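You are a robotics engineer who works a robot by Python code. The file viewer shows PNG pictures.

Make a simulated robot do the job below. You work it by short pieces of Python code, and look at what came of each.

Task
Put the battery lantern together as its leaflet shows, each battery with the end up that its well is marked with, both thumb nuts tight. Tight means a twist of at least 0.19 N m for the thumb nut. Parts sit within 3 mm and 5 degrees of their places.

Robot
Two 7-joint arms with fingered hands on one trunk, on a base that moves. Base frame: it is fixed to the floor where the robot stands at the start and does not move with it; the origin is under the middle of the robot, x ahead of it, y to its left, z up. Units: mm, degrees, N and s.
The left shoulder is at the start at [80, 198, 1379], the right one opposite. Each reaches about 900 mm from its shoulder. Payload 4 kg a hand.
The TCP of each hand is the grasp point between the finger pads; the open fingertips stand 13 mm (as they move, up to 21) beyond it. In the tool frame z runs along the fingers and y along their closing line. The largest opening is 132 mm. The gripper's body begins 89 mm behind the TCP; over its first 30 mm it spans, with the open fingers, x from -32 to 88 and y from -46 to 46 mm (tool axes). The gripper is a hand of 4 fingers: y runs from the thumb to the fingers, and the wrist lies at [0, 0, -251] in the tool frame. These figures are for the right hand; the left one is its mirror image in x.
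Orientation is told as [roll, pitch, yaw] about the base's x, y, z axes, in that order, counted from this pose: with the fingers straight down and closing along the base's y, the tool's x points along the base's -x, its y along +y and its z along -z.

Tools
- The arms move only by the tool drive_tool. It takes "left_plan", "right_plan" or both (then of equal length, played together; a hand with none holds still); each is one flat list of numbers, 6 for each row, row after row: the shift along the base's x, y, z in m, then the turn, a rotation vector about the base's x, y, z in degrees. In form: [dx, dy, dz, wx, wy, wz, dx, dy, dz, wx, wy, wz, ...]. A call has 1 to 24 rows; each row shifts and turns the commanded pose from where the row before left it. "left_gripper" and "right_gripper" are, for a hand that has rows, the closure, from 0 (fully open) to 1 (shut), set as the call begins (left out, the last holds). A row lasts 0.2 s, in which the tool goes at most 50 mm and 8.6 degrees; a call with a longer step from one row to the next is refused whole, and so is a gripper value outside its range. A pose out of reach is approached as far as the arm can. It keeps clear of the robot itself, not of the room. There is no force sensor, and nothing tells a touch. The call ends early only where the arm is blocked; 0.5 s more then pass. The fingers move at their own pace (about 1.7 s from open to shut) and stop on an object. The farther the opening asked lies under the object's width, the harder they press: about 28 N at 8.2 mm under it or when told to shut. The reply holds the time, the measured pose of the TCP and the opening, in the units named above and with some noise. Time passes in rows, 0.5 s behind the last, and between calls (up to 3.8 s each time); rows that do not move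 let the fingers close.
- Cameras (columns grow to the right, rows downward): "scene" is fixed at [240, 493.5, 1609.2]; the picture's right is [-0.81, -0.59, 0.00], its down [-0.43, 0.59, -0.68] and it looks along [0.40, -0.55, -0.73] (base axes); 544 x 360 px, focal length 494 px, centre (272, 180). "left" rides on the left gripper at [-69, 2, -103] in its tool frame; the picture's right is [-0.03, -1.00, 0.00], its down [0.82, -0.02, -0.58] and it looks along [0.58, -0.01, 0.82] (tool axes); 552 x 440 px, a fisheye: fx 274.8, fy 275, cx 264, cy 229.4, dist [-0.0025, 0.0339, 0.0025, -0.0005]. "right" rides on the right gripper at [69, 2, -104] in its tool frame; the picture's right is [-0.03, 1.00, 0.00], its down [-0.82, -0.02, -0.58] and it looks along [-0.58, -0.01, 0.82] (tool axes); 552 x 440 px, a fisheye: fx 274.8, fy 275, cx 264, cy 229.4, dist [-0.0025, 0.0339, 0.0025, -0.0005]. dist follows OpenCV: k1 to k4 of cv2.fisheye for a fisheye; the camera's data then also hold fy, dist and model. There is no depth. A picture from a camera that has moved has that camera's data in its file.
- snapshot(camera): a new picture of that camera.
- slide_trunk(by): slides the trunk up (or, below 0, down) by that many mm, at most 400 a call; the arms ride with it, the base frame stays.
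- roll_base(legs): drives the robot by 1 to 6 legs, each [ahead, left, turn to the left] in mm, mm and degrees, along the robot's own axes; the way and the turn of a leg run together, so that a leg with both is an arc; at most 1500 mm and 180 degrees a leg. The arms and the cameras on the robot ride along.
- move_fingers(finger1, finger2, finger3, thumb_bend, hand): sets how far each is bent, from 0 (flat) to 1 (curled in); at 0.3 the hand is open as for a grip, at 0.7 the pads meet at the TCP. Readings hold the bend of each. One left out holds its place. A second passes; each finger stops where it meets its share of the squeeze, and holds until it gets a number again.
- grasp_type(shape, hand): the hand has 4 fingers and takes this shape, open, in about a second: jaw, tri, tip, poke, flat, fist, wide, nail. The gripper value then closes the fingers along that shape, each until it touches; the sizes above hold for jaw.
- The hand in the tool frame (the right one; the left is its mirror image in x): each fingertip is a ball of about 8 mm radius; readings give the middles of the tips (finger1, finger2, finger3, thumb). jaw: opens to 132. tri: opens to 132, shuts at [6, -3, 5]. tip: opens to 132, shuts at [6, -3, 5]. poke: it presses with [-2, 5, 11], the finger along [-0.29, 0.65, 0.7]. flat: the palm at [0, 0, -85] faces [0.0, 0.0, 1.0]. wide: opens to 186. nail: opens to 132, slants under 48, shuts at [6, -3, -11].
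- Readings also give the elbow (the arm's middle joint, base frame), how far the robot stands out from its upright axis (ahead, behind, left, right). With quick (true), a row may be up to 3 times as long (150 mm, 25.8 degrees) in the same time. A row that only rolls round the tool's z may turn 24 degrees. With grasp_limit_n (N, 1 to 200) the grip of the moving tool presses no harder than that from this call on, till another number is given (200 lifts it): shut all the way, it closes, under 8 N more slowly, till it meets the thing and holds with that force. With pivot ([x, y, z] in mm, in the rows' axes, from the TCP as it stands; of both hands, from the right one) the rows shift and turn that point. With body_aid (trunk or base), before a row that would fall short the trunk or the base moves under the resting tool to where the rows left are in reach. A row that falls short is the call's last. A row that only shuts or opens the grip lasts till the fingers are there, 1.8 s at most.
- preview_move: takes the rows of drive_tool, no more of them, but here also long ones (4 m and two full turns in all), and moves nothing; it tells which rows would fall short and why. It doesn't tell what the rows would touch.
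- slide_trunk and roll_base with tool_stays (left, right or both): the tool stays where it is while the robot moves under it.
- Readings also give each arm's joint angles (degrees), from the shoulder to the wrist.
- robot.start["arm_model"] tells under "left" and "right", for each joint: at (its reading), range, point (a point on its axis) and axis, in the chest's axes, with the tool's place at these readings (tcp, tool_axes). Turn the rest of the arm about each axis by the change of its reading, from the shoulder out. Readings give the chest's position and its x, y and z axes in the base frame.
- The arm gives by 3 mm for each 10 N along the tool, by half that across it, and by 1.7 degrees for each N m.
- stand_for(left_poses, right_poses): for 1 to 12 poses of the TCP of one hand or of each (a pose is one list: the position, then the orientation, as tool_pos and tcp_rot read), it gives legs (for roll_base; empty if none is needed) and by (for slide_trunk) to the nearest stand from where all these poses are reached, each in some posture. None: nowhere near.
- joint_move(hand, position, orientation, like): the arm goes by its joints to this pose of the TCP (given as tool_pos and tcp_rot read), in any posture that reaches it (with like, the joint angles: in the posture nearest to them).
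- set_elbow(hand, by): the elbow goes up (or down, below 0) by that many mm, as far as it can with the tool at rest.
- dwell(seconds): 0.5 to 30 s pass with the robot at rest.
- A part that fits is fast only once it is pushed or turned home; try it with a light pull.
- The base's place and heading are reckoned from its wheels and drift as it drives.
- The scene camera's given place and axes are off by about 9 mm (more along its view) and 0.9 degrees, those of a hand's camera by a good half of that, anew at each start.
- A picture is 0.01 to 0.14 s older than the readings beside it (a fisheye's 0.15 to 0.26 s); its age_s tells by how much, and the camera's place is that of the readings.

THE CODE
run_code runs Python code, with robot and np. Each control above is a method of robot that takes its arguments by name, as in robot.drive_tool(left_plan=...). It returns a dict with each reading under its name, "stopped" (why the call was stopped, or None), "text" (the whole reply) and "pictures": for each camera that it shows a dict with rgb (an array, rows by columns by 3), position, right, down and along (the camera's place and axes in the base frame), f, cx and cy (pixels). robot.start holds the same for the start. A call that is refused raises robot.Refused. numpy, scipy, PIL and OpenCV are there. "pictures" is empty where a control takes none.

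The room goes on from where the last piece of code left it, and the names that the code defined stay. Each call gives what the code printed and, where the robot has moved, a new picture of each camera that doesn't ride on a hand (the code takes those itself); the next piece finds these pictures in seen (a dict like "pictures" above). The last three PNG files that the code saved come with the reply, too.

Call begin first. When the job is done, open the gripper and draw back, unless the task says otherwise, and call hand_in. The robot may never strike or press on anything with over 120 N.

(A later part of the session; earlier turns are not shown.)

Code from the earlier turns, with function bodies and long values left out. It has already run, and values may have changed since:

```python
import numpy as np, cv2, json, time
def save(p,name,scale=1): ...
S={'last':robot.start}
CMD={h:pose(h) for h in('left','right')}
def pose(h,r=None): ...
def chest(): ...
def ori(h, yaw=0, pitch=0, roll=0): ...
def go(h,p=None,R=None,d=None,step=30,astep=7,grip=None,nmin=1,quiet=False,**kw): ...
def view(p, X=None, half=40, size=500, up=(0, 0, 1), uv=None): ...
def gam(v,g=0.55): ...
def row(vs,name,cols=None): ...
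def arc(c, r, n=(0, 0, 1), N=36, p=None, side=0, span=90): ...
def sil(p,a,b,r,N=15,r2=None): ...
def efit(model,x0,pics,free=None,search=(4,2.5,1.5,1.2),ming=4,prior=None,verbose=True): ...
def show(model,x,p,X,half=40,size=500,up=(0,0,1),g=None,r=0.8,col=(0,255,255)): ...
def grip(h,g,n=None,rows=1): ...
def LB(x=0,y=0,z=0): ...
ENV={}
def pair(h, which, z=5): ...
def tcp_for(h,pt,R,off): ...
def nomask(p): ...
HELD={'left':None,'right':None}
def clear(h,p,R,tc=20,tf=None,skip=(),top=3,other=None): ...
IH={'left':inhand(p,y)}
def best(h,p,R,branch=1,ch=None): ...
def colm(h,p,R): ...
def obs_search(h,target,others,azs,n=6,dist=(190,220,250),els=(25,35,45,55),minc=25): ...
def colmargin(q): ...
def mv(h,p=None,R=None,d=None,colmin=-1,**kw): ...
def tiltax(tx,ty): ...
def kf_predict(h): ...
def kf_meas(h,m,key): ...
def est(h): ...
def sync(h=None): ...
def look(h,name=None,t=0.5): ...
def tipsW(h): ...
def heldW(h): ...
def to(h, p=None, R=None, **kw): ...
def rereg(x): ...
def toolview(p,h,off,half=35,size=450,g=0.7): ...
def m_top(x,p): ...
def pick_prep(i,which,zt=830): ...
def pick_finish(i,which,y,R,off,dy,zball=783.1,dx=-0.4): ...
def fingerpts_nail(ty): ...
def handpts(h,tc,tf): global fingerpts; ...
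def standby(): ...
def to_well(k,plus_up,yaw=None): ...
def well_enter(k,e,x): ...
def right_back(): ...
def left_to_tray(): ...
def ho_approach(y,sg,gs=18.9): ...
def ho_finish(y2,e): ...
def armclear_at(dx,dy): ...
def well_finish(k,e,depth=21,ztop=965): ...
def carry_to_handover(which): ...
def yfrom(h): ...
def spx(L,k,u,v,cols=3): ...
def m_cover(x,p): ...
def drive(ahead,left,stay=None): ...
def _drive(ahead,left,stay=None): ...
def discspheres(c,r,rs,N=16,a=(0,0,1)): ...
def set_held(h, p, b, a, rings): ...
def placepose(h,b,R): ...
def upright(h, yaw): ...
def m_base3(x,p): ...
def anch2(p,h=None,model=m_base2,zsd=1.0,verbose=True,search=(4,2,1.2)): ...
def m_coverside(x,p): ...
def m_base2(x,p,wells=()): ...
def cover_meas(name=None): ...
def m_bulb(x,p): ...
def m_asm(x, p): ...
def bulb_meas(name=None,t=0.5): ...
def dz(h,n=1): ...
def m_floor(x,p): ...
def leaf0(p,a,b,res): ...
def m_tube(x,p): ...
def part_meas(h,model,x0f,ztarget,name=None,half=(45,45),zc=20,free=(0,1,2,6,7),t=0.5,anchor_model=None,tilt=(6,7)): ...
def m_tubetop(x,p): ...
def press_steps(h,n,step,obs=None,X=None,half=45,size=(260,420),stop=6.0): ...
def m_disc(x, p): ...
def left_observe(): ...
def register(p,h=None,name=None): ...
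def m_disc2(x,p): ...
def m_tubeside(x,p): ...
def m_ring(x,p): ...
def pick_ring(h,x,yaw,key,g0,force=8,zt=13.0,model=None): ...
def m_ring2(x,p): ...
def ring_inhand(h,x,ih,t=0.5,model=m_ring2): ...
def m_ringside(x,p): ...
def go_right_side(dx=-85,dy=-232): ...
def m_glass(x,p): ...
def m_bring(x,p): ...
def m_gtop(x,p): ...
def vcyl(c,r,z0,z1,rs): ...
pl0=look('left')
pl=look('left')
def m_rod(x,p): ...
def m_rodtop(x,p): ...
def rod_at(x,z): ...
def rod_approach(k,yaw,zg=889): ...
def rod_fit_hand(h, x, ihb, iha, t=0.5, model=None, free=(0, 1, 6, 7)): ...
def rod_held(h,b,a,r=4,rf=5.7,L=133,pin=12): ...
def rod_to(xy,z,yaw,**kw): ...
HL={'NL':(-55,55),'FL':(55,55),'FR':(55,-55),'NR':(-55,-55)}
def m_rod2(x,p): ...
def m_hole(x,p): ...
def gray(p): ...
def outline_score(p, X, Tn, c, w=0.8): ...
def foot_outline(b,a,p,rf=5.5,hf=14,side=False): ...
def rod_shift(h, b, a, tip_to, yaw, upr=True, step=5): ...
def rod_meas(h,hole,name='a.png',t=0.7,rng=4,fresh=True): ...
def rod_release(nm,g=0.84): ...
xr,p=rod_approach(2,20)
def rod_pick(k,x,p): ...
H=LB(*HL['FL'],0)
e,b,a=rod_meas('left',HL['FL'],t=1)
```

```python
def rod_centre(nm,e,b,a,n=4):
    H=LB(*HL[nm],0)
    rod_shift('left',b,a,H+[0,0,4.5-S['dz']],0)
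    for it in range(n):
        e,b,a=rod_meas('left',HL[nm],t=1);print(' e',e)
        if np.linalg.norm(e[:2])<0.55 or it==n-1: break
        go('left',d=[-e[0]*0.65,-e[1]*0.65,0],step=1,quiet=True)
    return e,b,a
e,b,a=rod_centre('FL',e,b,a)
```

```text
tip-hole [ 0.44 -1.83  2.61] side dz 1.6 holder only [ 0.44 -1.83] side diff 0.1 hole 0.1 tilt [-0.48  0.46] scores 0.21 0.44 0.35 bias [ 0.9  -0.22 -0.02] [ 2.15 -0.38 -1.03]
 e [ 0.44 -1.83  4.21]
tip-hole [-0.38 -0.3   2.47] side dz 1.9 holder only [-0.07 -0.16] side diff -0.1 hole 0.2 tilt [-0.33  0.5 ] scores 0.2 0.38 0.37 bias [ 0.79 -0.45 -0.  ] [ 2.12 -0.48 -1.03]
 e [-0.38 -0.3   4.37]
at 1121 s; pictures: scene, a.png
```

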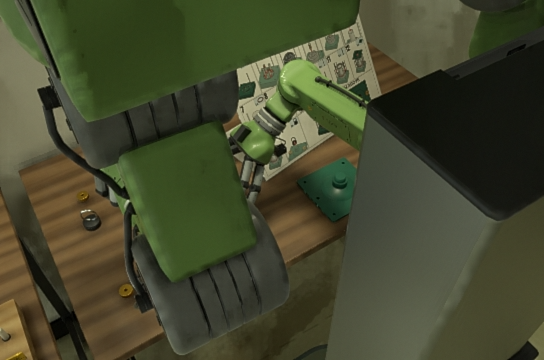

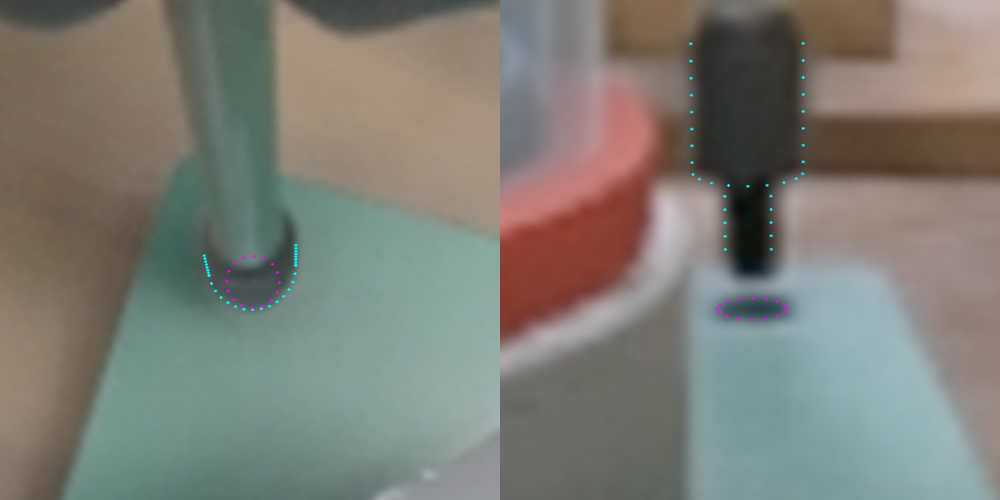

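```python
def rod_insert(nm,e):
    H=LB(*HL[nm],0)
    go('left',d=[-e[0]*0.5,-e[1]*0.5,-(e[2]-2)],step=1,quiet=True)
    ims=press_steps('left',6,2.0,X=H+[0,0,10],half=20,size=(220,300),stop=2.5)
    row(ims,'a.png')
rod_insert('FL',e)
```

```text
0 cmd z 922.2 give 0.3 tips z [4.8 4.8 4.6 4.8]
1 cmd z 920.2 give -0.8 tips z [4.8 4.8 4.6 4.8]
2 cmd z 918.2 give -0.1 tips z [4.8 4.8 4.6 4.8]
3 cmd z 916.2 give 1.2 tips z [4.8 4.8 4.6 4.8]
4 cmd z 914.2 give -1.0 tips z [4.8 4.8 4.6 4.8]
5 cmd z 912.2 give -0.3 tips z [4.8 4.8 4.6 4.8]
at 1130 s; pictures: scene, a.png
```

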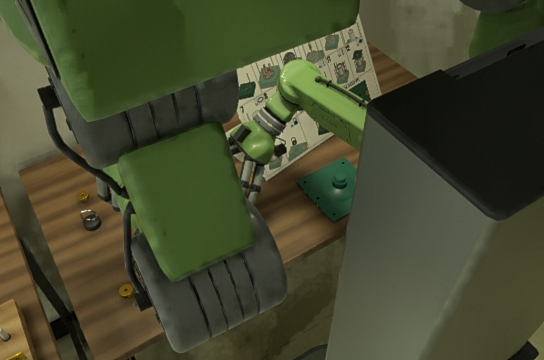

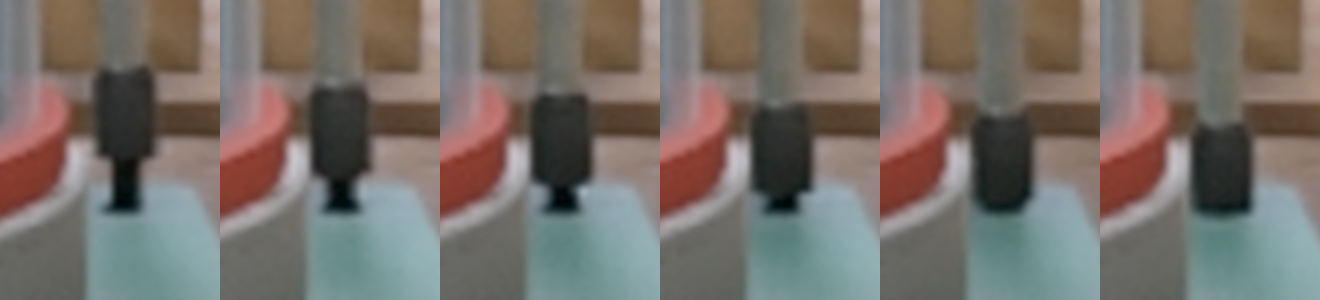

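```python
qa,qb=rod_release('FL')
for nm,yaw,azs in(('FR',-10,(70,80,90,100)),('NR',-128,(20,35,50,65,80,95))):
    R=ori('left',yaw);pp=placepose('left',LB(*HL[nm],0),R);print(nm,clear('left',pp,R,tc=19,tf=19,top=2))
    res=obs_search('right',LB(*HL[nm],8),[(pp,R,19,19)],azs=azs,n=8,dist=(200,225),els=(16,22),minc=30)
```

```text
0 cmd z 911.0 give 0.6 tips z [4.8 4.8 4.6 4.8]
1 cmd z 909.8 give 2.8 tips z [4.8 4.8 4.6 4.8]
FR [(20.2, 'L_bring', 'camfing'), (24.2, 'L_glass', 'camfing')]
([623.0, 276.0, 871.0], [70, 63], 200, 16, np.float64(14.7), np.float64(6.0), (30.5, 'tieR', 'farfing'), (114.6, 'plateknob', 'arm'))
([634.0, 268.0, 822.0], [80, 39], 200, 16, np.float64(30.2), np.float64(0.0), (31.7, 'base', 'farfing'), (135.1, 'leaflet', 'arm'))
([635.0, 273.0, 846.0], [80, 51], 200, 16, np.float64(22.1), np.float64(-0.9), (33.7, 'tieR', 'farfing'), (138.2, 'plateknob', 'arm'))
([635.0, 273.0, 871.0], [80, 63], 200, 16, np.float64(17.2), np.float64(8.7), (35.7, 'tieR', 'farfing'), (115.1, 'plateknob', 'arm'))
([648.0, 266.0, 822.0], [90, 39], 200, 16, np.float64(25.0), np.float64(0.0), (32.5, 'leaflet', 'camfing'), (100.7, 'leaflet', 'arm'))
([648.0, 272.0, 846.0], [90, 51], 200, 16, np.float64(20.1), np.float64(-0.1), (33.4, 'leaflet', 'camfing'), (99.4, 'leaflet', 'arm'))
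([648.0, 272.0, 871.0], [90, 63], 200, 16, np.float64(18.4), np.float64(6.0), (33.2, 'leaflet', 'camfing'), (94.5, 'leaflet', 'arm'))
([635.0, 270.0, 830.0], [80, 33], 200, 22, np.float64(38.8), np.float64(-6.4), (34.2, 'tieR', 'farfing'), (139.7, 'leaflet', 'arm'))
NR [(25.8, 'tieR', 'camfing'), (31.5, 'L_bring', 'camfing')]
([464.0, 304.0, 822.0], [20, 39], 200, 16, np.float64(14.8), np.float64(-97.7), (38.8, 'table', 'camfing'), (134.3, 'left', 'arm'))
([474.0, 286.0, 822.0], [35, 39], 200, 16, np.float64(23.2), np.float64(-112.4), (38.4, 'table', 'camfing'), (181.0, 'left', 'arm'))
([478.0, 289.0, 846.0], [35, 51], 200, 16, np.float64(14.5), np.float64(-119.0), (56.8, 'left:farfing', 'farfing'), (204.3, 'left', 'arm'))
([488.0, 271.0, 822.0], [50, 39], 200, 16, np.float64(21.4), np.float64(-90.1), (38.4, 'table', 'camfing'), (217.9, 'table', 'arm'))
([491.0, 275.0, 846.0], [50, 51], 200, 16, np.float64(15.1), np.float64(-99.5), (58.1, 'left:farfing', 'farfing'), (212.8, 'plate', 'arm'))
([491.0, 275.0, 871.0], [50, 63], 200, 16, np.float64(13.6), np.float64(-101.6), (44.0, 'left:farfing', 'farfing'), (204.3, 'plate', 'arm'))
([505.0, 260.0, 822.0], [65, 39], 200, 16, np.float64(23.0), np.float64(-39.2), (38.4, 'table', 'camfing'), (183.4, 'plateknob', 'arm'))
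([508.0, 265.0, 846.0], [65, 51], 200, 16, np.float64(17.5), np.float64(-15.3), (58.2, 'left:farfing', 'farfing'), (171.2, 'plateknob', 'arm'))
at 1137 s; pictures: scene, a.png, b.png
```

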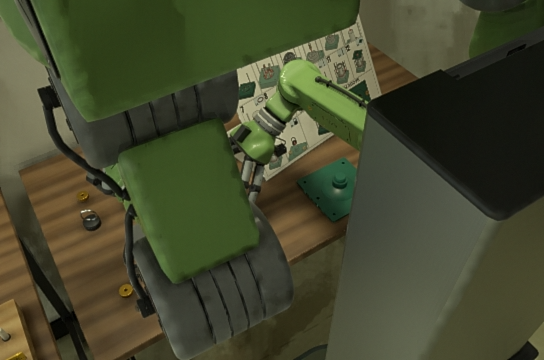

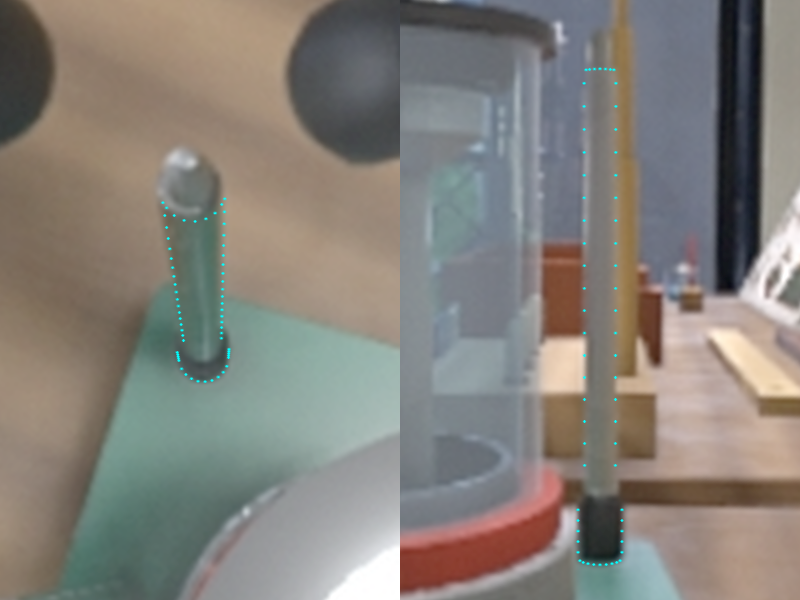

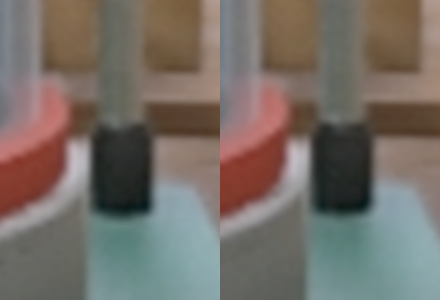

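```python
mv('left',[720,455,980],[10,0],quiet=True)
mv('right',[633,264,848],[80,48])
mv('left',[830,445,975],[0,0],quiet=True)
xr,p=rod_approach(1,0)
if S['fit']['obs'][0][3].sum()>45: rod_pick(1,xr,p)
```

```text
right pos [631.24 262.06 847.7 ] ypr [79.84 48.    0.3 ] err [-1.76 -1.94 -0.3 ] open 131.9 q [0, -30, 38, 73, 75, -92, -150] t 1139.2
950 [818.5  441.07   0.26   0.1 ] rod-pair (tool) [ 0.2  -0.69] n 61
918 [818.33 441.48   0.3    0.05] rod-pair (tool) [ 0.41 -0.5 ] n 58
889 [818.79 441.09   0.34   0.16] rod-pair (tool) [-0.18  0.05] n 60
off [ 0.42  0.05 -0.34]
t 1147.3 foot [-19.04   0.13 118.66] tilt [ 0.43 -0.34] at tips [-17.99   0.8 ] n 53 tips [[-18.2, 11.1, 5.1], [19.0, 5.7, 4.4], [17.6, -6.7, 3.9], [-18.8, -8.8, 5.0]]
t 1151.8 foot [-18.79   0.19 118.66] tilt [ 0.58 -0.52] at tips [-18.03   0.62] n 57 tips [[-18.2, 11.1, 5.1], [19.0, 5.7, 4.4], [17.6, -6.7, 3.9], [-18.8, -8.8, 5.0]]
at 1152 s; pictures: scene, a.png, b.png
```

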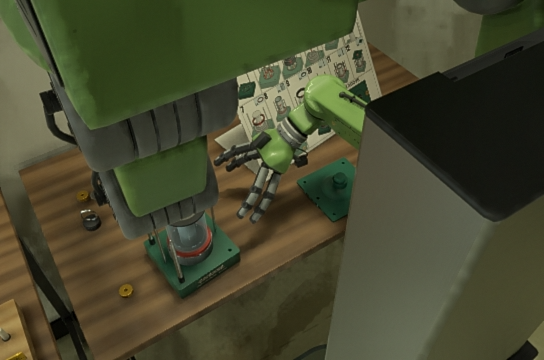

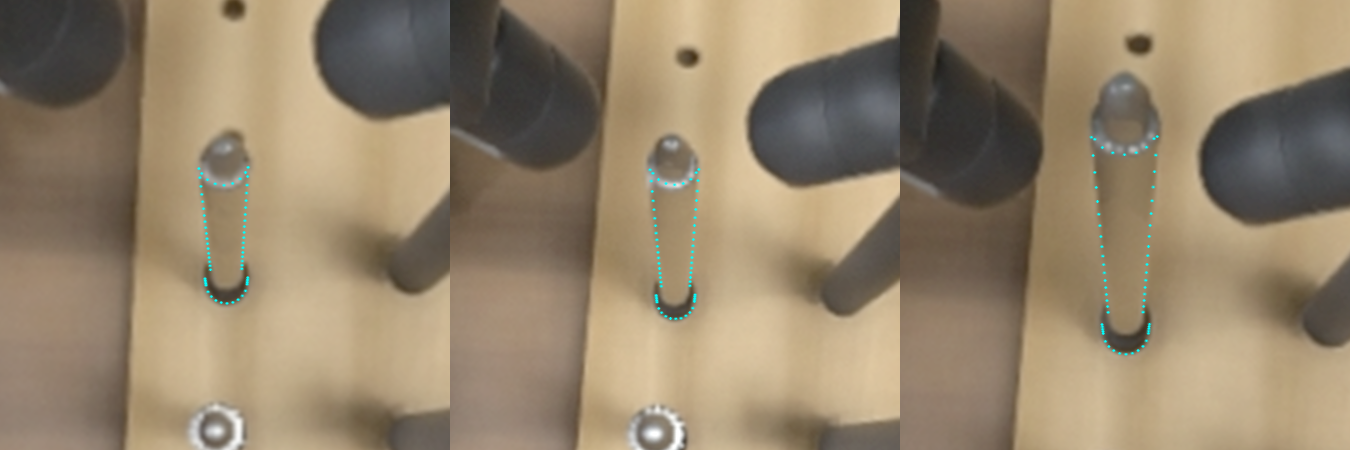

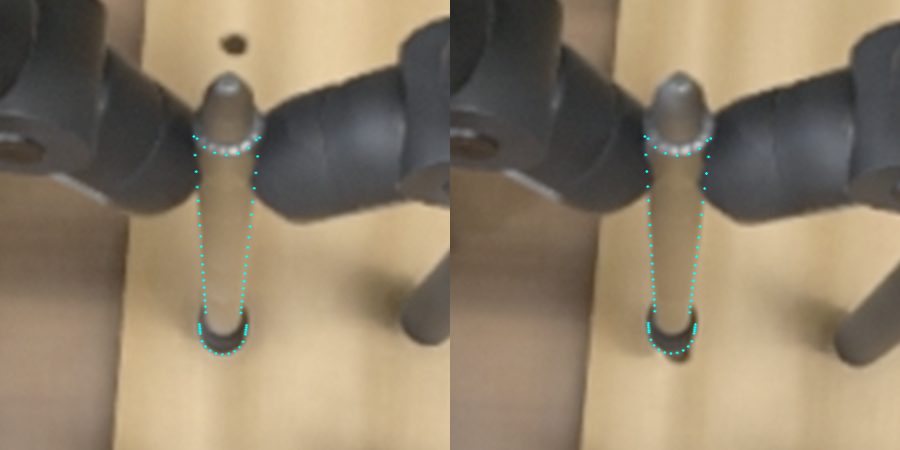

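```python
rod_to((815,482),835,0);rod_to((725,478),842,0);rod_to((700,360),842,-12)
H=LB(*HL['FR'],0)
rod_to(H,842,-12);rod_to(H,824,-12)
e,b,a=rod_meas('left',HL['FR'],'b.png',t=1);print(e)
if np.linalg.norm(e[:2])<5 and e[2]>10: e,b,a=rod_centre('FR',e,b,a)
```

```text
tip-hole [-2.43 -1.   15.98] side dz 2.7 holder only [-0.88 -1.28] side diff -1.8 hole -0.3 tilt [0.58 0.01] scores 0.29 0.45 0.34 bias [ 1.25  0.74 -0.01] [ 2.01 -0.59 -0.28]
[-2.43 -1.   18.68]
tip-hole [0.41 0.35 2.61] side dz 2.7 holder only [0.72 0.3 ] side diff -0.5 hole -0.2 tilt [-0.18 -0.07] scores 0.23 0.48 0.38 bias [0.66 0.69 0.03] [ 1.97 -0.42 -0.38]
 e [0.41 0.35 5.31]
at 1161 s; pictures: scene, b.png, a.png
```

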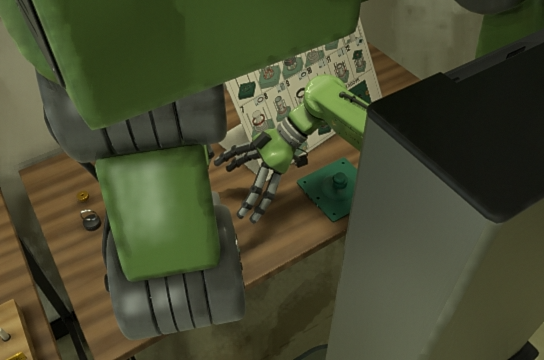

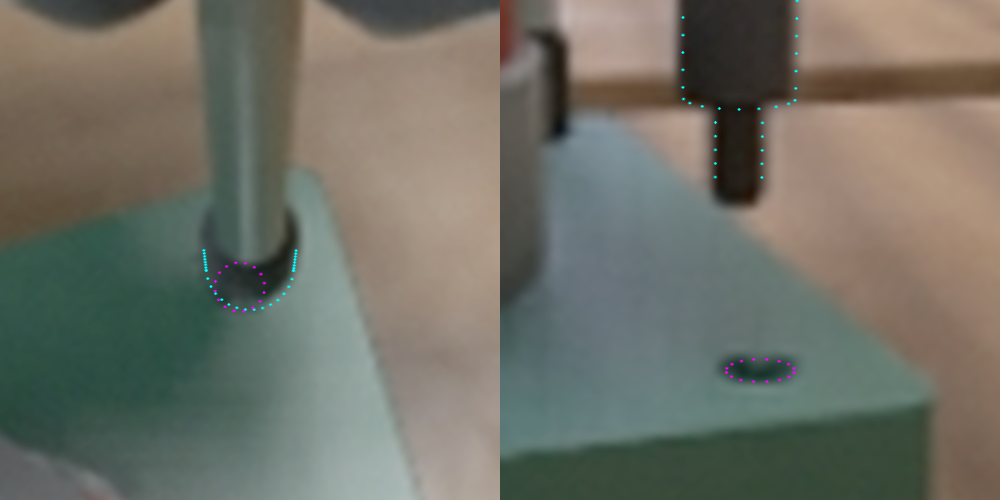

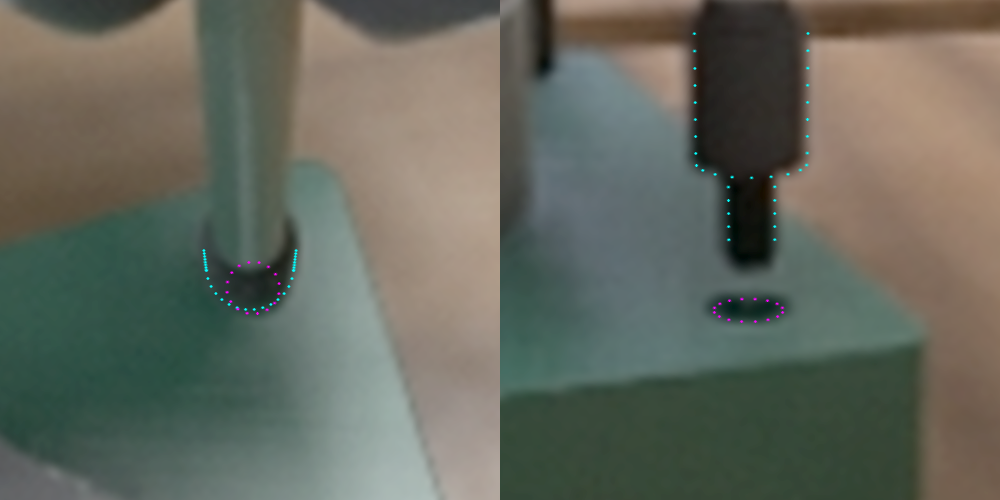

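```python
rod_insert('FR',e)
```

```text
0 cmd z 922.7 give -0.6 tips z [4.8 4.4 3.9 5. ]
1 cmd z 920.7 give -0.0 tips z [4.8 4.4 3.9 5. ]
2 cmd z 918.7 give -0.8 tips z [4.8 4.4 3.9 5. ]
3 cmd z 916.7 give -0.1 tips z [4.8 4.4 3.9 5. ]
4 cmd z 914.7 give 1.4 tips z [4.8 4.4 3.9 5. ]
5 cmd z 912.7 give 1.3 tips z [4.8 4.4 3.9 5. ]
at 1170 s; pictures: scene, a.png
```

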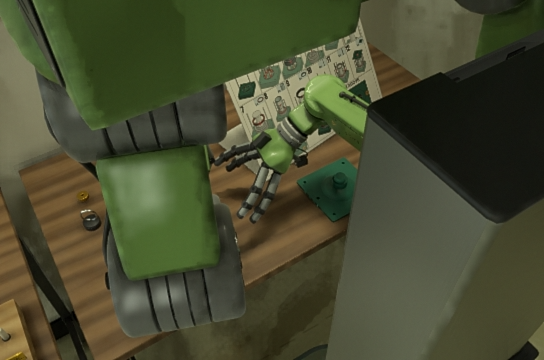

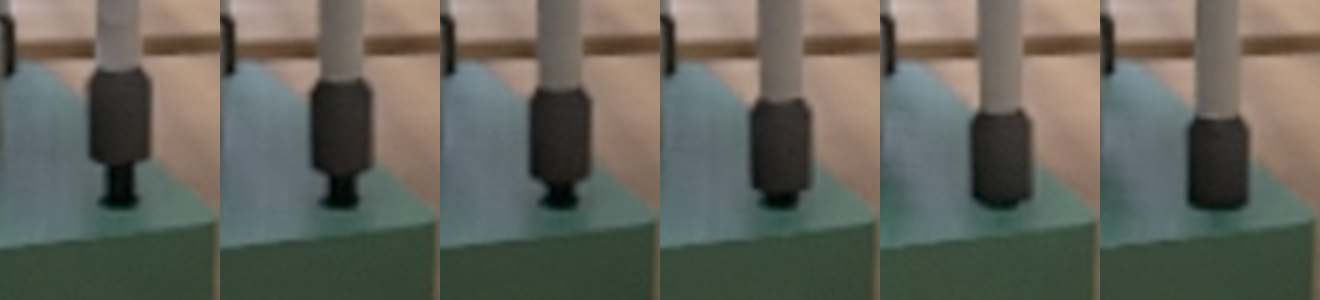

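```python
qa,qb=rod_release('FR');import shutil;shutil.copy('a.png','c.png')
mv('left',[720,420,980],[0,0],quiet=True)
mv('right',[560,235,870],[65,42],quiet=True);mv('right',[480,260,850],[40,42],quiet=True);mv('right',[460,298,838],[22,42])
R=ori('left',-108);pp=placepose('left',LB(*HL['NR'],0),R);print(clear('left',pp,R,tc=19,tf=19,top=3,other=(*CMD['right'],74,74)),colm('left',pp,R))
mv('left',[797,440,975],[0,0],quiet=True)
xr,p=rod_approach(0,0)
if S['fit']['obs'][0][3].sum()>45: rod_pick(0,xr,p)
save(np.array(__import__('PIL.Image').Image.open('c.png')),'c.png')
```

```text
0 cmd z 911.5 give 1.2 tips z [4.8 4.4 3.9 5. ]
1 cmd z 910.3 give 1.9 tips z [4.8 4.4 3.9 5. ]
right pos [454.78 297.33 837.  ] ypr [22.14 41.9  -0.4 ] err [-5.22 -0.67 -1.  ] open 131.9 q [-98, -51, 38, 94, -16, -88, 21] t 1182.2
[(11.5, 'tieR', 'camfing'), (24.1, 'L_bring', 'camfing'), (27.8, 'L_glass', 'camfing')] (np.float64(22.7), np.float64(-34.8), array([ -36.86,  -50.96,   69.55,   84.96,   47.18, -130.3 , -114.15]))
950 [779.13 440.11   0.26   0.21] rod-pair (tool) [0.81 0.01] n 60
918 [778.95 440.78   0.28   0.17] rod-pair (tool) [ 0.45 -1.  ] n 60
889 [779.21 440.31   0.4    0.12] rod-pair (tool) [ 0.71 -0.26] n 59
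off [ 1.31 -0.26  1.14]
off [-0.27 -0.04  0.68]
t 1191.4 foot [-18.85  -0.73 119.68] tilt [ 0.25 -0.35] at tips [-18.96   0.58] n 56 tips [[-18.1, 10.4, 6.0], [17.9, 7.4, 5.4], [17.8, -4.5, 5.4], [-19.2, -9.8, 4.3]]
t 1195.9 foot [-18.34  -0.96 119.68] tilt [ 0.02 -0.38] at tips [-18.91   0.4 ] n 59 tips [[-18.1, 10.4, 6.0], [17.9, 7.4, 5.4], [17.8, -4.5, 5.4], [-19.2, -9.8, 4.3]]
at 1196 s; pictures: scene, a.png, b.png, c.png
```

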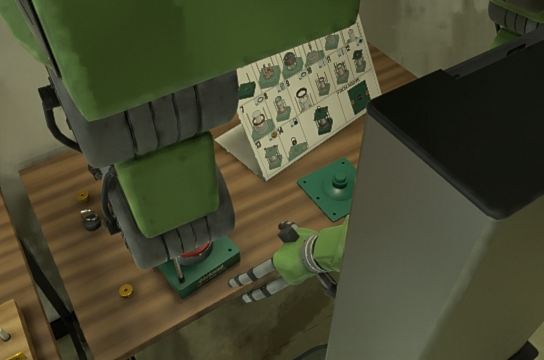

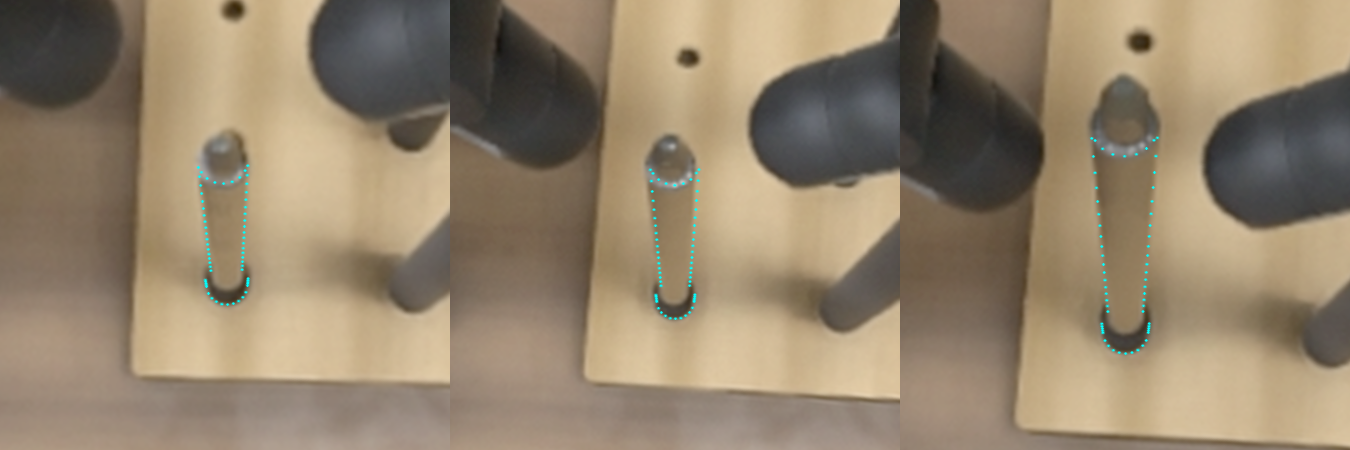

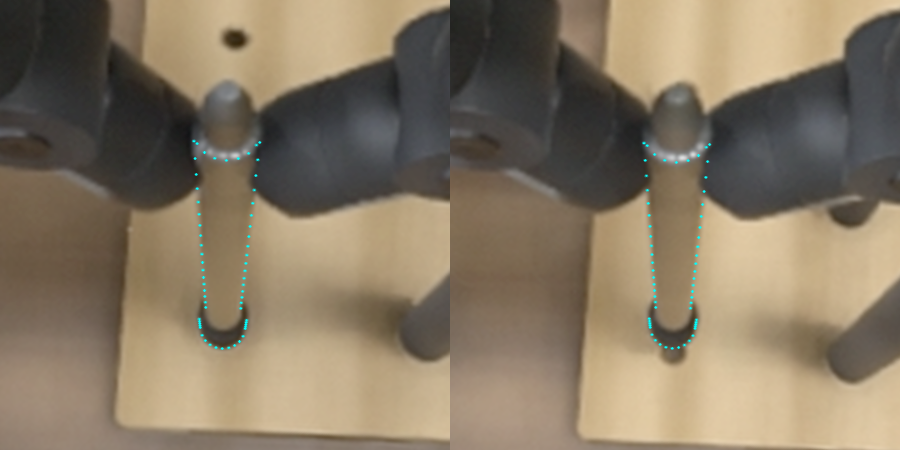

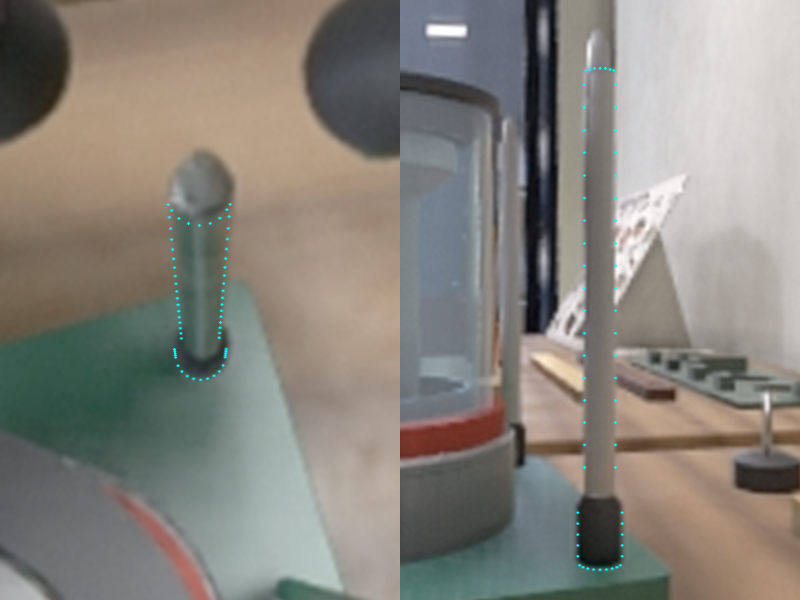

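```python
print(pose('right')[0]-CMD['right'][0])
rod_to((770,442),840,0);rod_to((715,430),846,0);rod_to((695,305),846,-60);rod_to((560,298),846,-112)
H=LB(*HL['NR'],0)
rod_to(H,846,-112);rod_to(H,824,-112)
e,b,a=rod_meas('left',HL['NR'],'b.png',t=1);print(e)
if np.linalg.norm(e[:2])<5 and e[2]>10: e,b,a=rod_centre('NR',e,b,a)
```

```text
[-3.17  0.13  0.7 ]
tip-hole [-0.28  1.5  18.3 ] side dz 0.8 holder only [-0.6   0.16] side diff -0.6 hole 0.5 tilt [-0.1  -0.13] scores 0.27 0.34 0.25 bias [0.55 1.64 0.01] [ 0.03 -0.77  0.15]
[-0.28  1.5  19.1 ]
tip-hole [-0.41  0.14  3.58] side dz 1.2 holder only [-0.76 -1.32] side diff -1.0 hole 0.2 tilt [-0.11  0.01] scores 0.25 0.31 0.27 bias [ 0.96  1.28 -0.02] [ 0.21 -0.75  0.15]
 e [-0.41  0.14  4.78]
at 1209 s; pictures: scene, b.png, a.png
```

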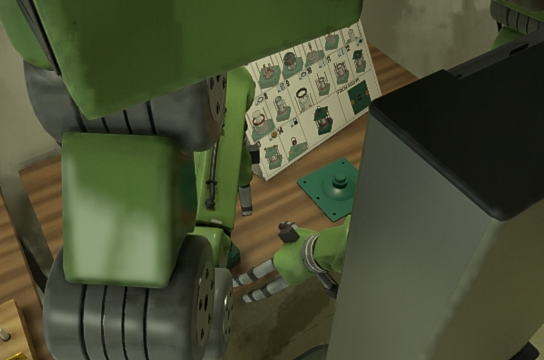

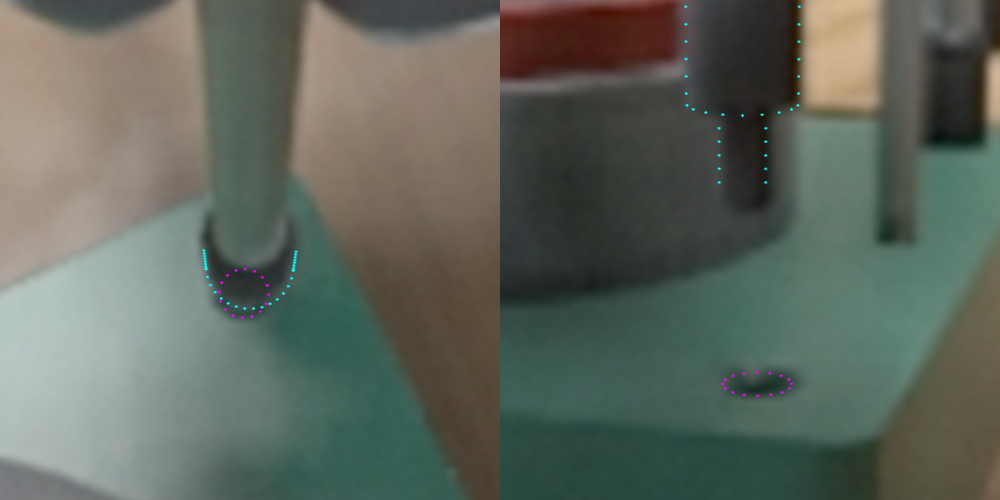

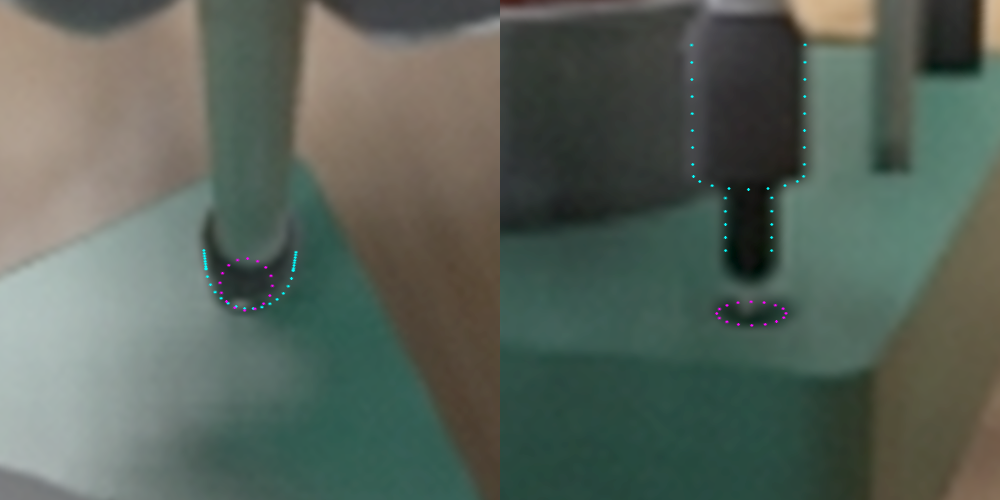

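```python
rod_insert('NR',e)
```

```text
0 cmd z 924.7 give 0.2 tips z [6.  5.4 4.1 4.3]
1 cmd z 922.7 give 0.2 tips z [4.7 5.4 4.1 6.2]
2 cmd z 920.7 give 0.9 tips z [4.7 5.4 4.1 6.2]
3 cmd z 918.7 give 0.2 tips z [4.7 5.4 4.1 6.2]
4 cmd z 916.7 give 0.3 tips z [4.7 5.4 4.1 6.2]
5 cmd z 914.7 give 1.0 tips z [4.7 5.4 4.1 6.2]
at 1218 s; pictures: scene, a.png
```

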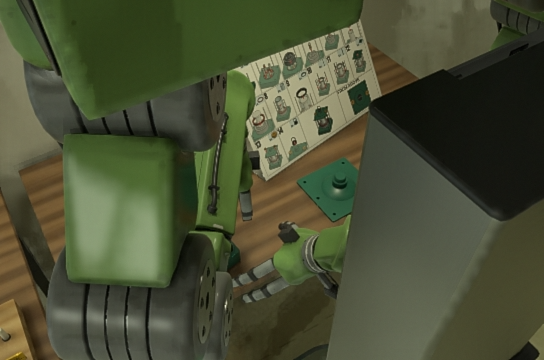

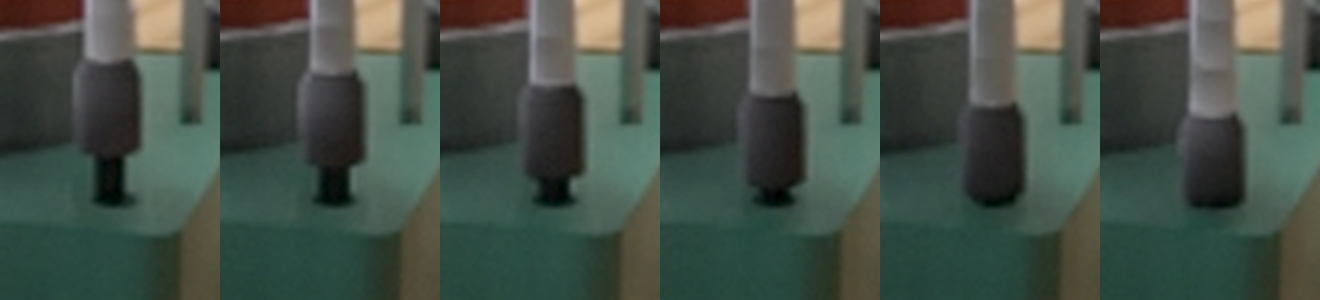

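```python
qa,qb=rod_release('NR')
print(chest()[0])
TL={'L':(0,58),'R':(0,-58)}
for nm,yaws in(('L',(67,82,97,112,127)),('R',(-113,-98,-83,-68,-53))):
    for yaw in yaws:
        R=ori('left',yaw);o=[]
        for hg in(95,105,113):
            pp=tcp_for('left',LB(*TL[nm],hg),R,pair('left','cam'))
            c=clear('left',pp,R,tc=20,tf=20,top=1,skip=['tieL','tieR'])[0]
            o.append((hg,c[:2],[best('left',pp+[0,0,152],R,-1,ch=np.r_[chest()[0][:2],cz])[0] for cz in(1392,1425)]))
        print(nm,yaw,o)
```

```text
0 cmd z 913.5 give 1.5 tips z [4.7 5.4 4.1 6.2]
1 cmd z 912.3 give 2.5 tips z [4.7 5.4 4.1 5. ]
[ 242.82  272.67 1403.2 ]
L 67 [(95, (-1.6, 'L_rodFL'), [0.4, 8.6]), (105, (0.2, 'L_bring'), [-3.7, 6.1]), (113, (0.2, 'L_bring'), [-6.9, 2.7])]
L 82 [(95, (1.1, 'L_rodFL'), [0.7, 8.6]), (105, (3.5, 'L_rodFL'), [-3.4, 6.4]), (113, (6.0, 'L_rodFL'), [-6.7, 3.0])]
L 97 [(95, (-2.2, 'L_rodFL'), [1.0, 8.3]), (105, (0.7, 'L_rodNL'), [-3.2, 5.7]), (113, (3.7, 'L_rodNL'), [-6.4, 3.3])]
L 112 [(95, (1.2, 'L_rodNL'), [1.3, 7.4]), (105, (3.6, 'L_rodNL'), [-2.8, 4.7]), (113, (6.0, 'L_rodNL'), [-6.0, 2.5])]
L 127 [(95, (-1.8, 'L_rodNL'), [1.1, 6.6]), (105, (0.1, 'L_bring'), [-2.5, 3.8]), (113, (0.1, 'L_bring'), [-5.7, 2.0])]
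R -113 [(95, (-1.6, 'L_rodNR'), [0.2, 8.6]), (105, (0.2, 'L_bring'), [-3.9, 5.6]), (113, (0.2, 'L_bring'), [-7.1, 2.2])]
R -98 [(95, (1.1, 'L_rodNR'), [0.4, 8.6]), (105, (3.5, 'L_rodNR'), [-3.7, 5.8]), (113, (6.0, 'L_rodNR'), [-6.9, 2.3])]
R -83 [(95, (-2.2, 'L_rodFR'), [0.6, 8.6]), (105, (0.7, 'L_rodFR'), [-3.5, 5.9]), (113, (3.7, 'L_rodFR'), [-6.7, 2.5])]
R -68 [(95, (1.2, 'L_rodFR'), [0.8, 8.6]), (105, (3.6, 'L_rodFR'), [-3.3, 6.1]), (113, (6.0, 'L_rodFR'), [-6.5, 2.7])]
R -53 [(95, (-1.8, 'L_rodFR'), [1.0, 8.6]), (105, (0.1, 'L_bring'), [-3.1, 6.2]), (113, (0.1, 'L_bring'), [-6.3, 2.8])]
at 1225 s; pictures: scene, a.png, b.png
```

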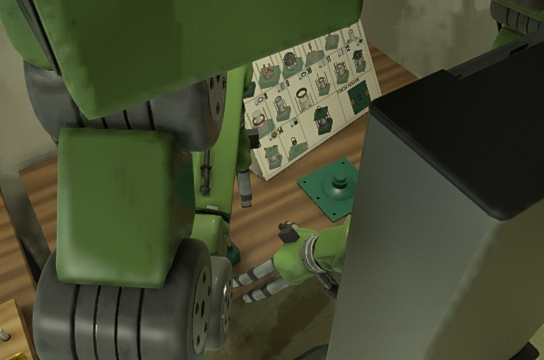

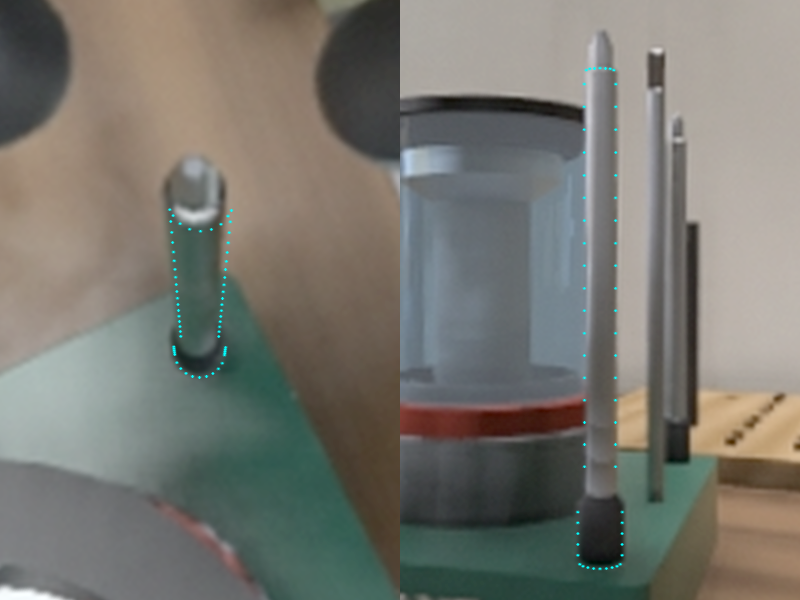

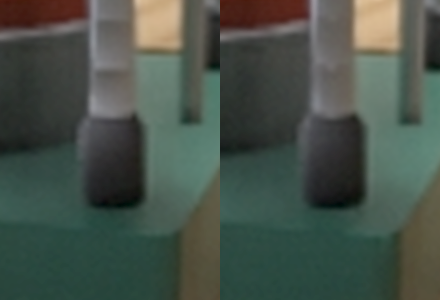

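```python
mv('left',[600,330,985],[-60,0],quiet=True);mv('left',[720,380,985],[-10,0],quiet=True)
mv('right',[500,260,880],[45,42],quiet=True)
mv('left',[800,400,965],[-10,0],quiet=True);pA=look('left')
mv('left',[843,391,945],[0,0],quiet=True);pB=look('left')
def m_slv(x,p):
    b=np.array(x[:3]);ro,ri,L=x[3:6];a=tiltax(x[6],x[7])
    if p['cam']!=S['holder']: return sil(p,b+a*2,b+a*(L-25),ro,24)+[arc(b,ro,a,9,p,1,65)]
    return sil(p,b+a*3,b+a*(L-3),ro,18)+[arc(b,ro,a,9,p,1,65),arc(b+a*L,ro,a,14,p,-1,80),arc(b+a*L,ri,a,14)]
S['holder']='left';XS=[]
for c in((780,390),(825,391)):
    x=np.array([*c,775,6.5,3.5,122.5,0,0.])
    x=efit(m_slv,x,[pA,pl,pl0] if c[0]<800 else [pA,pB,pl],free=[0,1,3,4,5,6,7],search=(4,2.5,1.5,1.2));XS.append(x)
row([show(m_slv,XS[0],pA,rod_at(XS[0],860),30,450,g=0.6),show(m_slv,XS[1],pA,rod_at(XS[1],850),40,450,g=0.6),show(m_slv,XS[1],pB,rod_at(XS[1],860),30,450,g=0.6)],'a.png')
```

```text
fit [779.66 390.23 775.     6.72   3.75 122.59   0.1    0.09] | sd [0.12 0.12 0.04 0.13 0.27 0.09 0.08] | med [0.62, 0.05, 0.19] n [57, 46, 71]
fit [824.83 391.2  775.     6.58   3.46 124.2   -0.05   0.22] | sd [0.15 0.11 0.04 0.1  0.22 0.1  0.07] | med [0.32, 0.43, 0.1] n [58, 70, 69]
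at 1234 s; pictures: scene, a.png
```

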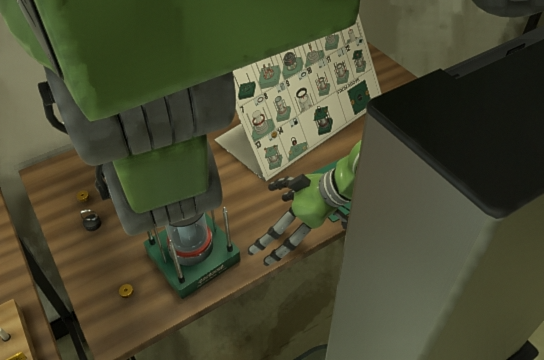

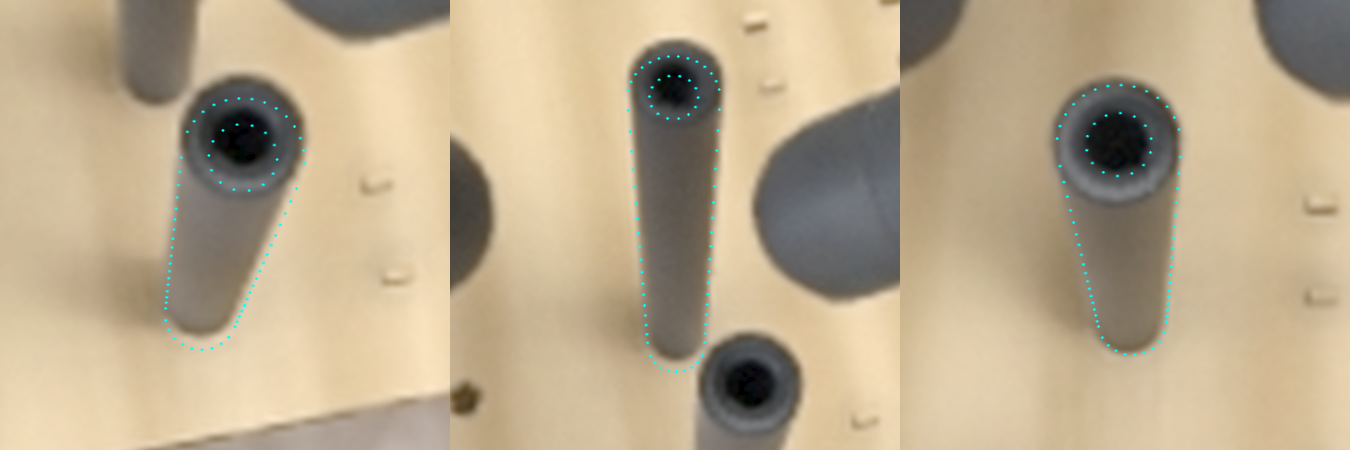

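```python
def m_slv(x,p):
    b=np.array(x[:3]);ro,ri,L=x[3:6];a=tiltax(x[6],x[7])
    if p['cam']!=S['holder']: return sil(p,b+a*2,b+a*(L-25),ro,24)+[arc(b,ro,a,9,p,1,65)]
    return sil(p,b+a*3,b+a*(L-3),ro,18)+[arc(b,ro,a,9,p,1,65),arc(b+a*L,ro,a,14,p,-1,80)]
def slv_approach(k,c,yaw=0,zg=886):
    key='slv%d'%k;R=ori('left',yaw);off=pair('left','cam')+[-0.6,0,0];S['holder']='left'
    x=np.array([*c,775,6.55,3.4,123,0,0.]);ps=[]
    grip('left',0.82)
    for z in(938,910,zg):
        to('left',tcp_for('left',[*rod_at(x,zg)[:2],z],R,off),R,skip=[key] if z<930 else [],step=20 if z>930 else 8,quiet=True,minc=2)
        p=look('left');ps.append(p)
        x=efit(m_slv,x,[nomask(p)],free=[0,1,5,6,7],search=(4,2.5,1.2),prior={6:(0,0.2),7:(0,0.2),5:(123,1)},verbose=False)
        t,Rt=p['tcp'];d=Rt.T@(rod_at(x,zg)-t)-off;print(z,x[[0,1,5,6,7]],'slv-pair (tool)',d[:2],'n',S['fit']['obs'][0][3].sum())
    row([show(m_slv,x,ps[0],rod_at(x,850),35,450,g=0.7),show(m_slv,x,ps[1],rod_at(x,860),35,450,g=0.7),show(m_slv,x,p,rod_at(x,860),35,450,g=0.7)],'a.png')
    return x,p
xs,p=slv_approach(1,(825,391.2))
```

```text
938 [824.86 391.2  129.32  -0.55   0.1 ] slv-pair (tool) [-1.46 -0.62] n 57
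910 [824.61 390.78 129.85  -0.64   0.03] slv-pair (tool) [0.14 0.76] n 56
886 [824.95 390.81 129.07  -0.86   0.09] slv-pair (tool) [ 0.23 -0.96] n 57
at 1239 s; pictures: scene, a.png
```

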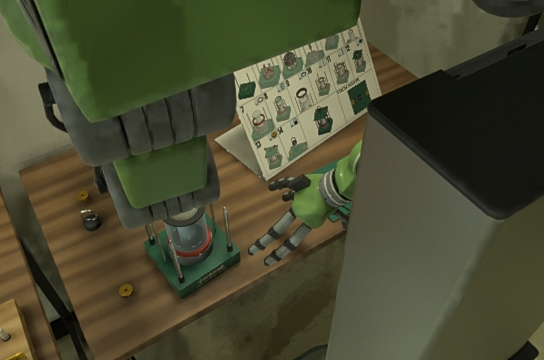

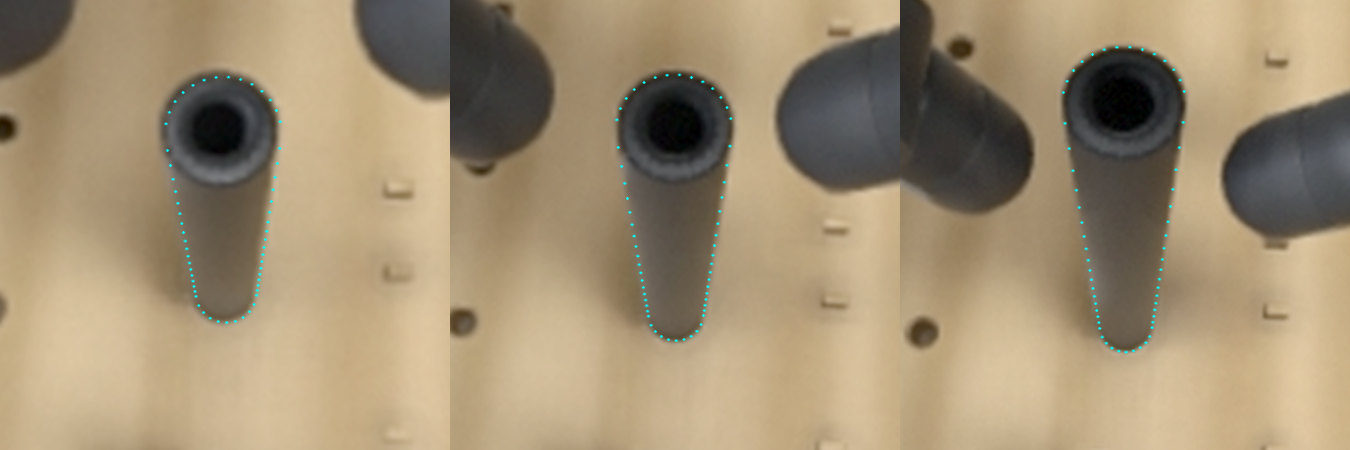

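```python
for fr,L in(([0,1,3,6,7],122.5),([0,1,3,5],122.5)):
    x=np.array([825,391,775,6.7,3.4,L,0,0.]);x=efit(m_slv,x,[nomask(p)],free=fr,search=(4,2.5,1.2))
    t,Rt=p['tcp'];print(Rt.T@(rod_at(x,886)-t)-pair('left','cam')-[-0.6,0,0])
xs=x
pr=look('right');row([show(m_slv,x,p,rod_at(x,860),35,500,g=0.7),gam(view(pr,rod_at(x,850),90,500),0.7)],'a.png')
```

```text
fit [825.51 391.15 775.     7.06   3.4  122.5    0.4    0.06] | sd [0.13 0.1  0.04 0.08 0.05] | med [0.12] n [59]
[ 3.21 -1.25 -0.69]
fit [825.37 391.16 775.     6.93   3.4  124.37   0.     0.  ] | sd [0.16 0.04 0.06 0.38] | med [0.13] n [57]
[ 2.31 -1.16 -0.69]
at 1239 s; pictures: scene, a.png
```

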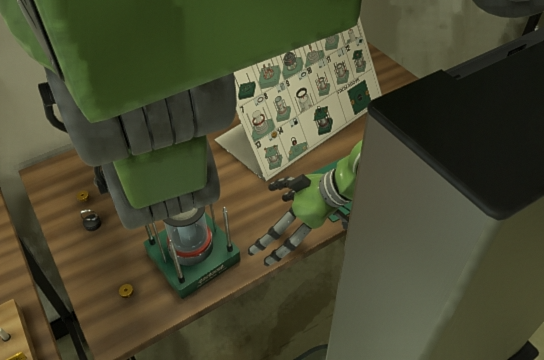

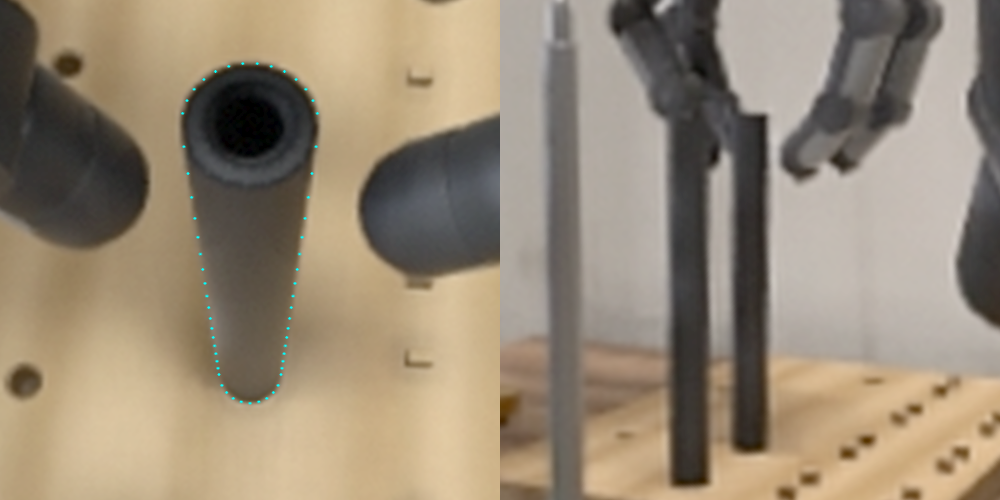

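```python
def slv_fit(p,x,search=(3,2,1.2)):
    return efit(m_slv,x,[nomask(p)],free=[0,1,6,7],search=search,prior={6:(0.2,0.2),7:(0,0.2)},verbose=False)
def slv_pick(k,x,p,zg=886,F=4):
    off=pair('left','cam')+[-0.6,0,0];x=x.copy();x[3]=7.0;x[5]=123;x=slv_fit(p,x);t,Rt=p['tcp']
    for it in range(3):
        d=Rt.T@(rod_at(x,zg)-t)-off;print('off',d)
        if abs(d[0])<0.5 and abs(d[1])<0.8: break
        go('left',d=(Rt@d)*[0.8,0.8,0],step=2,quiet=True)
        p=look('left');x=slv_fit(p,x);t,Rt=p['tcp']
    b=Rt.T@(x[:3]-t);a=Rt.T@tiltax(x[6],x[7])
    grip('left',1,F)
    p1,x1,b,a=rod_fit_hand('left',x,b,a,model=m_slv);ims=[]
    for dz_ in(8,12,15):
        go('left',d=[0,0,dz_],step=2,quiet=True)
        p2,x2,b2,a2=rod_fit_hand('left',x,b,a,model=m_slv);ims.append(gam(view(look('right',t=0),[*x[:2],800],40,(300,450)),0.7))
    row([show(m_slv,x1,p1,rod_at(x1,860),35,450,g=0.7),show(m_slv,x2,p2,rod_at(x2,895),35,450,g=0.7)],'b.png');row(ims,'a.png')
    IH['left']=(b2,a2);HELD['left']=np.array([[*(b2+a2*s),7] for s in np.arange(6,118,4)]);del ENV['slv%d'%k]
    return x
xs=slv_pick(1,xs,p)
```

```text
off [ 2.99 -1.23 -0.69]
off [ 0.48  0.37 -0.93]
t 1242.3 foot [-18.5   -0.36 115.07] tilt [0.13 0.75] at tips [-18.45  -1.23] n 55 tips [[-17.7, 12.0, 4.4], [18.4, 7.1, 5.0], [18.3, -5.0, 5.3], [-18.1, -14.1, 5.0]]
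t 1244.1 foot [-18.61   0.45 115.07] tilt [-0.01  1.31] at tips [-18.84  -1.5 ] n 55 tips [[-17.7, 12.0, 4.4], [18.4, 7.1, 5.0], [18.3, -5.0, 5.3], [-18.2, -13.7, 5.9]]
t 1246.3 foot [-18.33   0.6  115.08] tilt [-0.38  1.22] at tips [-19.27  -1.17] n 56 tips [[-17.7, 12.0, 4.4], [18.4, 7.1, 5.0], [18.3, -5.0, 5.3], [-18.3, -12.9, 6.1]]
t 1248.6 foot [-18.62   1.85 115.08] tilt [-0.23  1.94] at tips [-19.29  -1.29] n 57 tips [[-17.7, 12.0, 4.4], [18.4, 7.1, 5.0], [18.3, -5.0, 5.3], [-18.3, -12.9, 6.1]]
at 1249 s; pictures: scene, b.png, a.png
```

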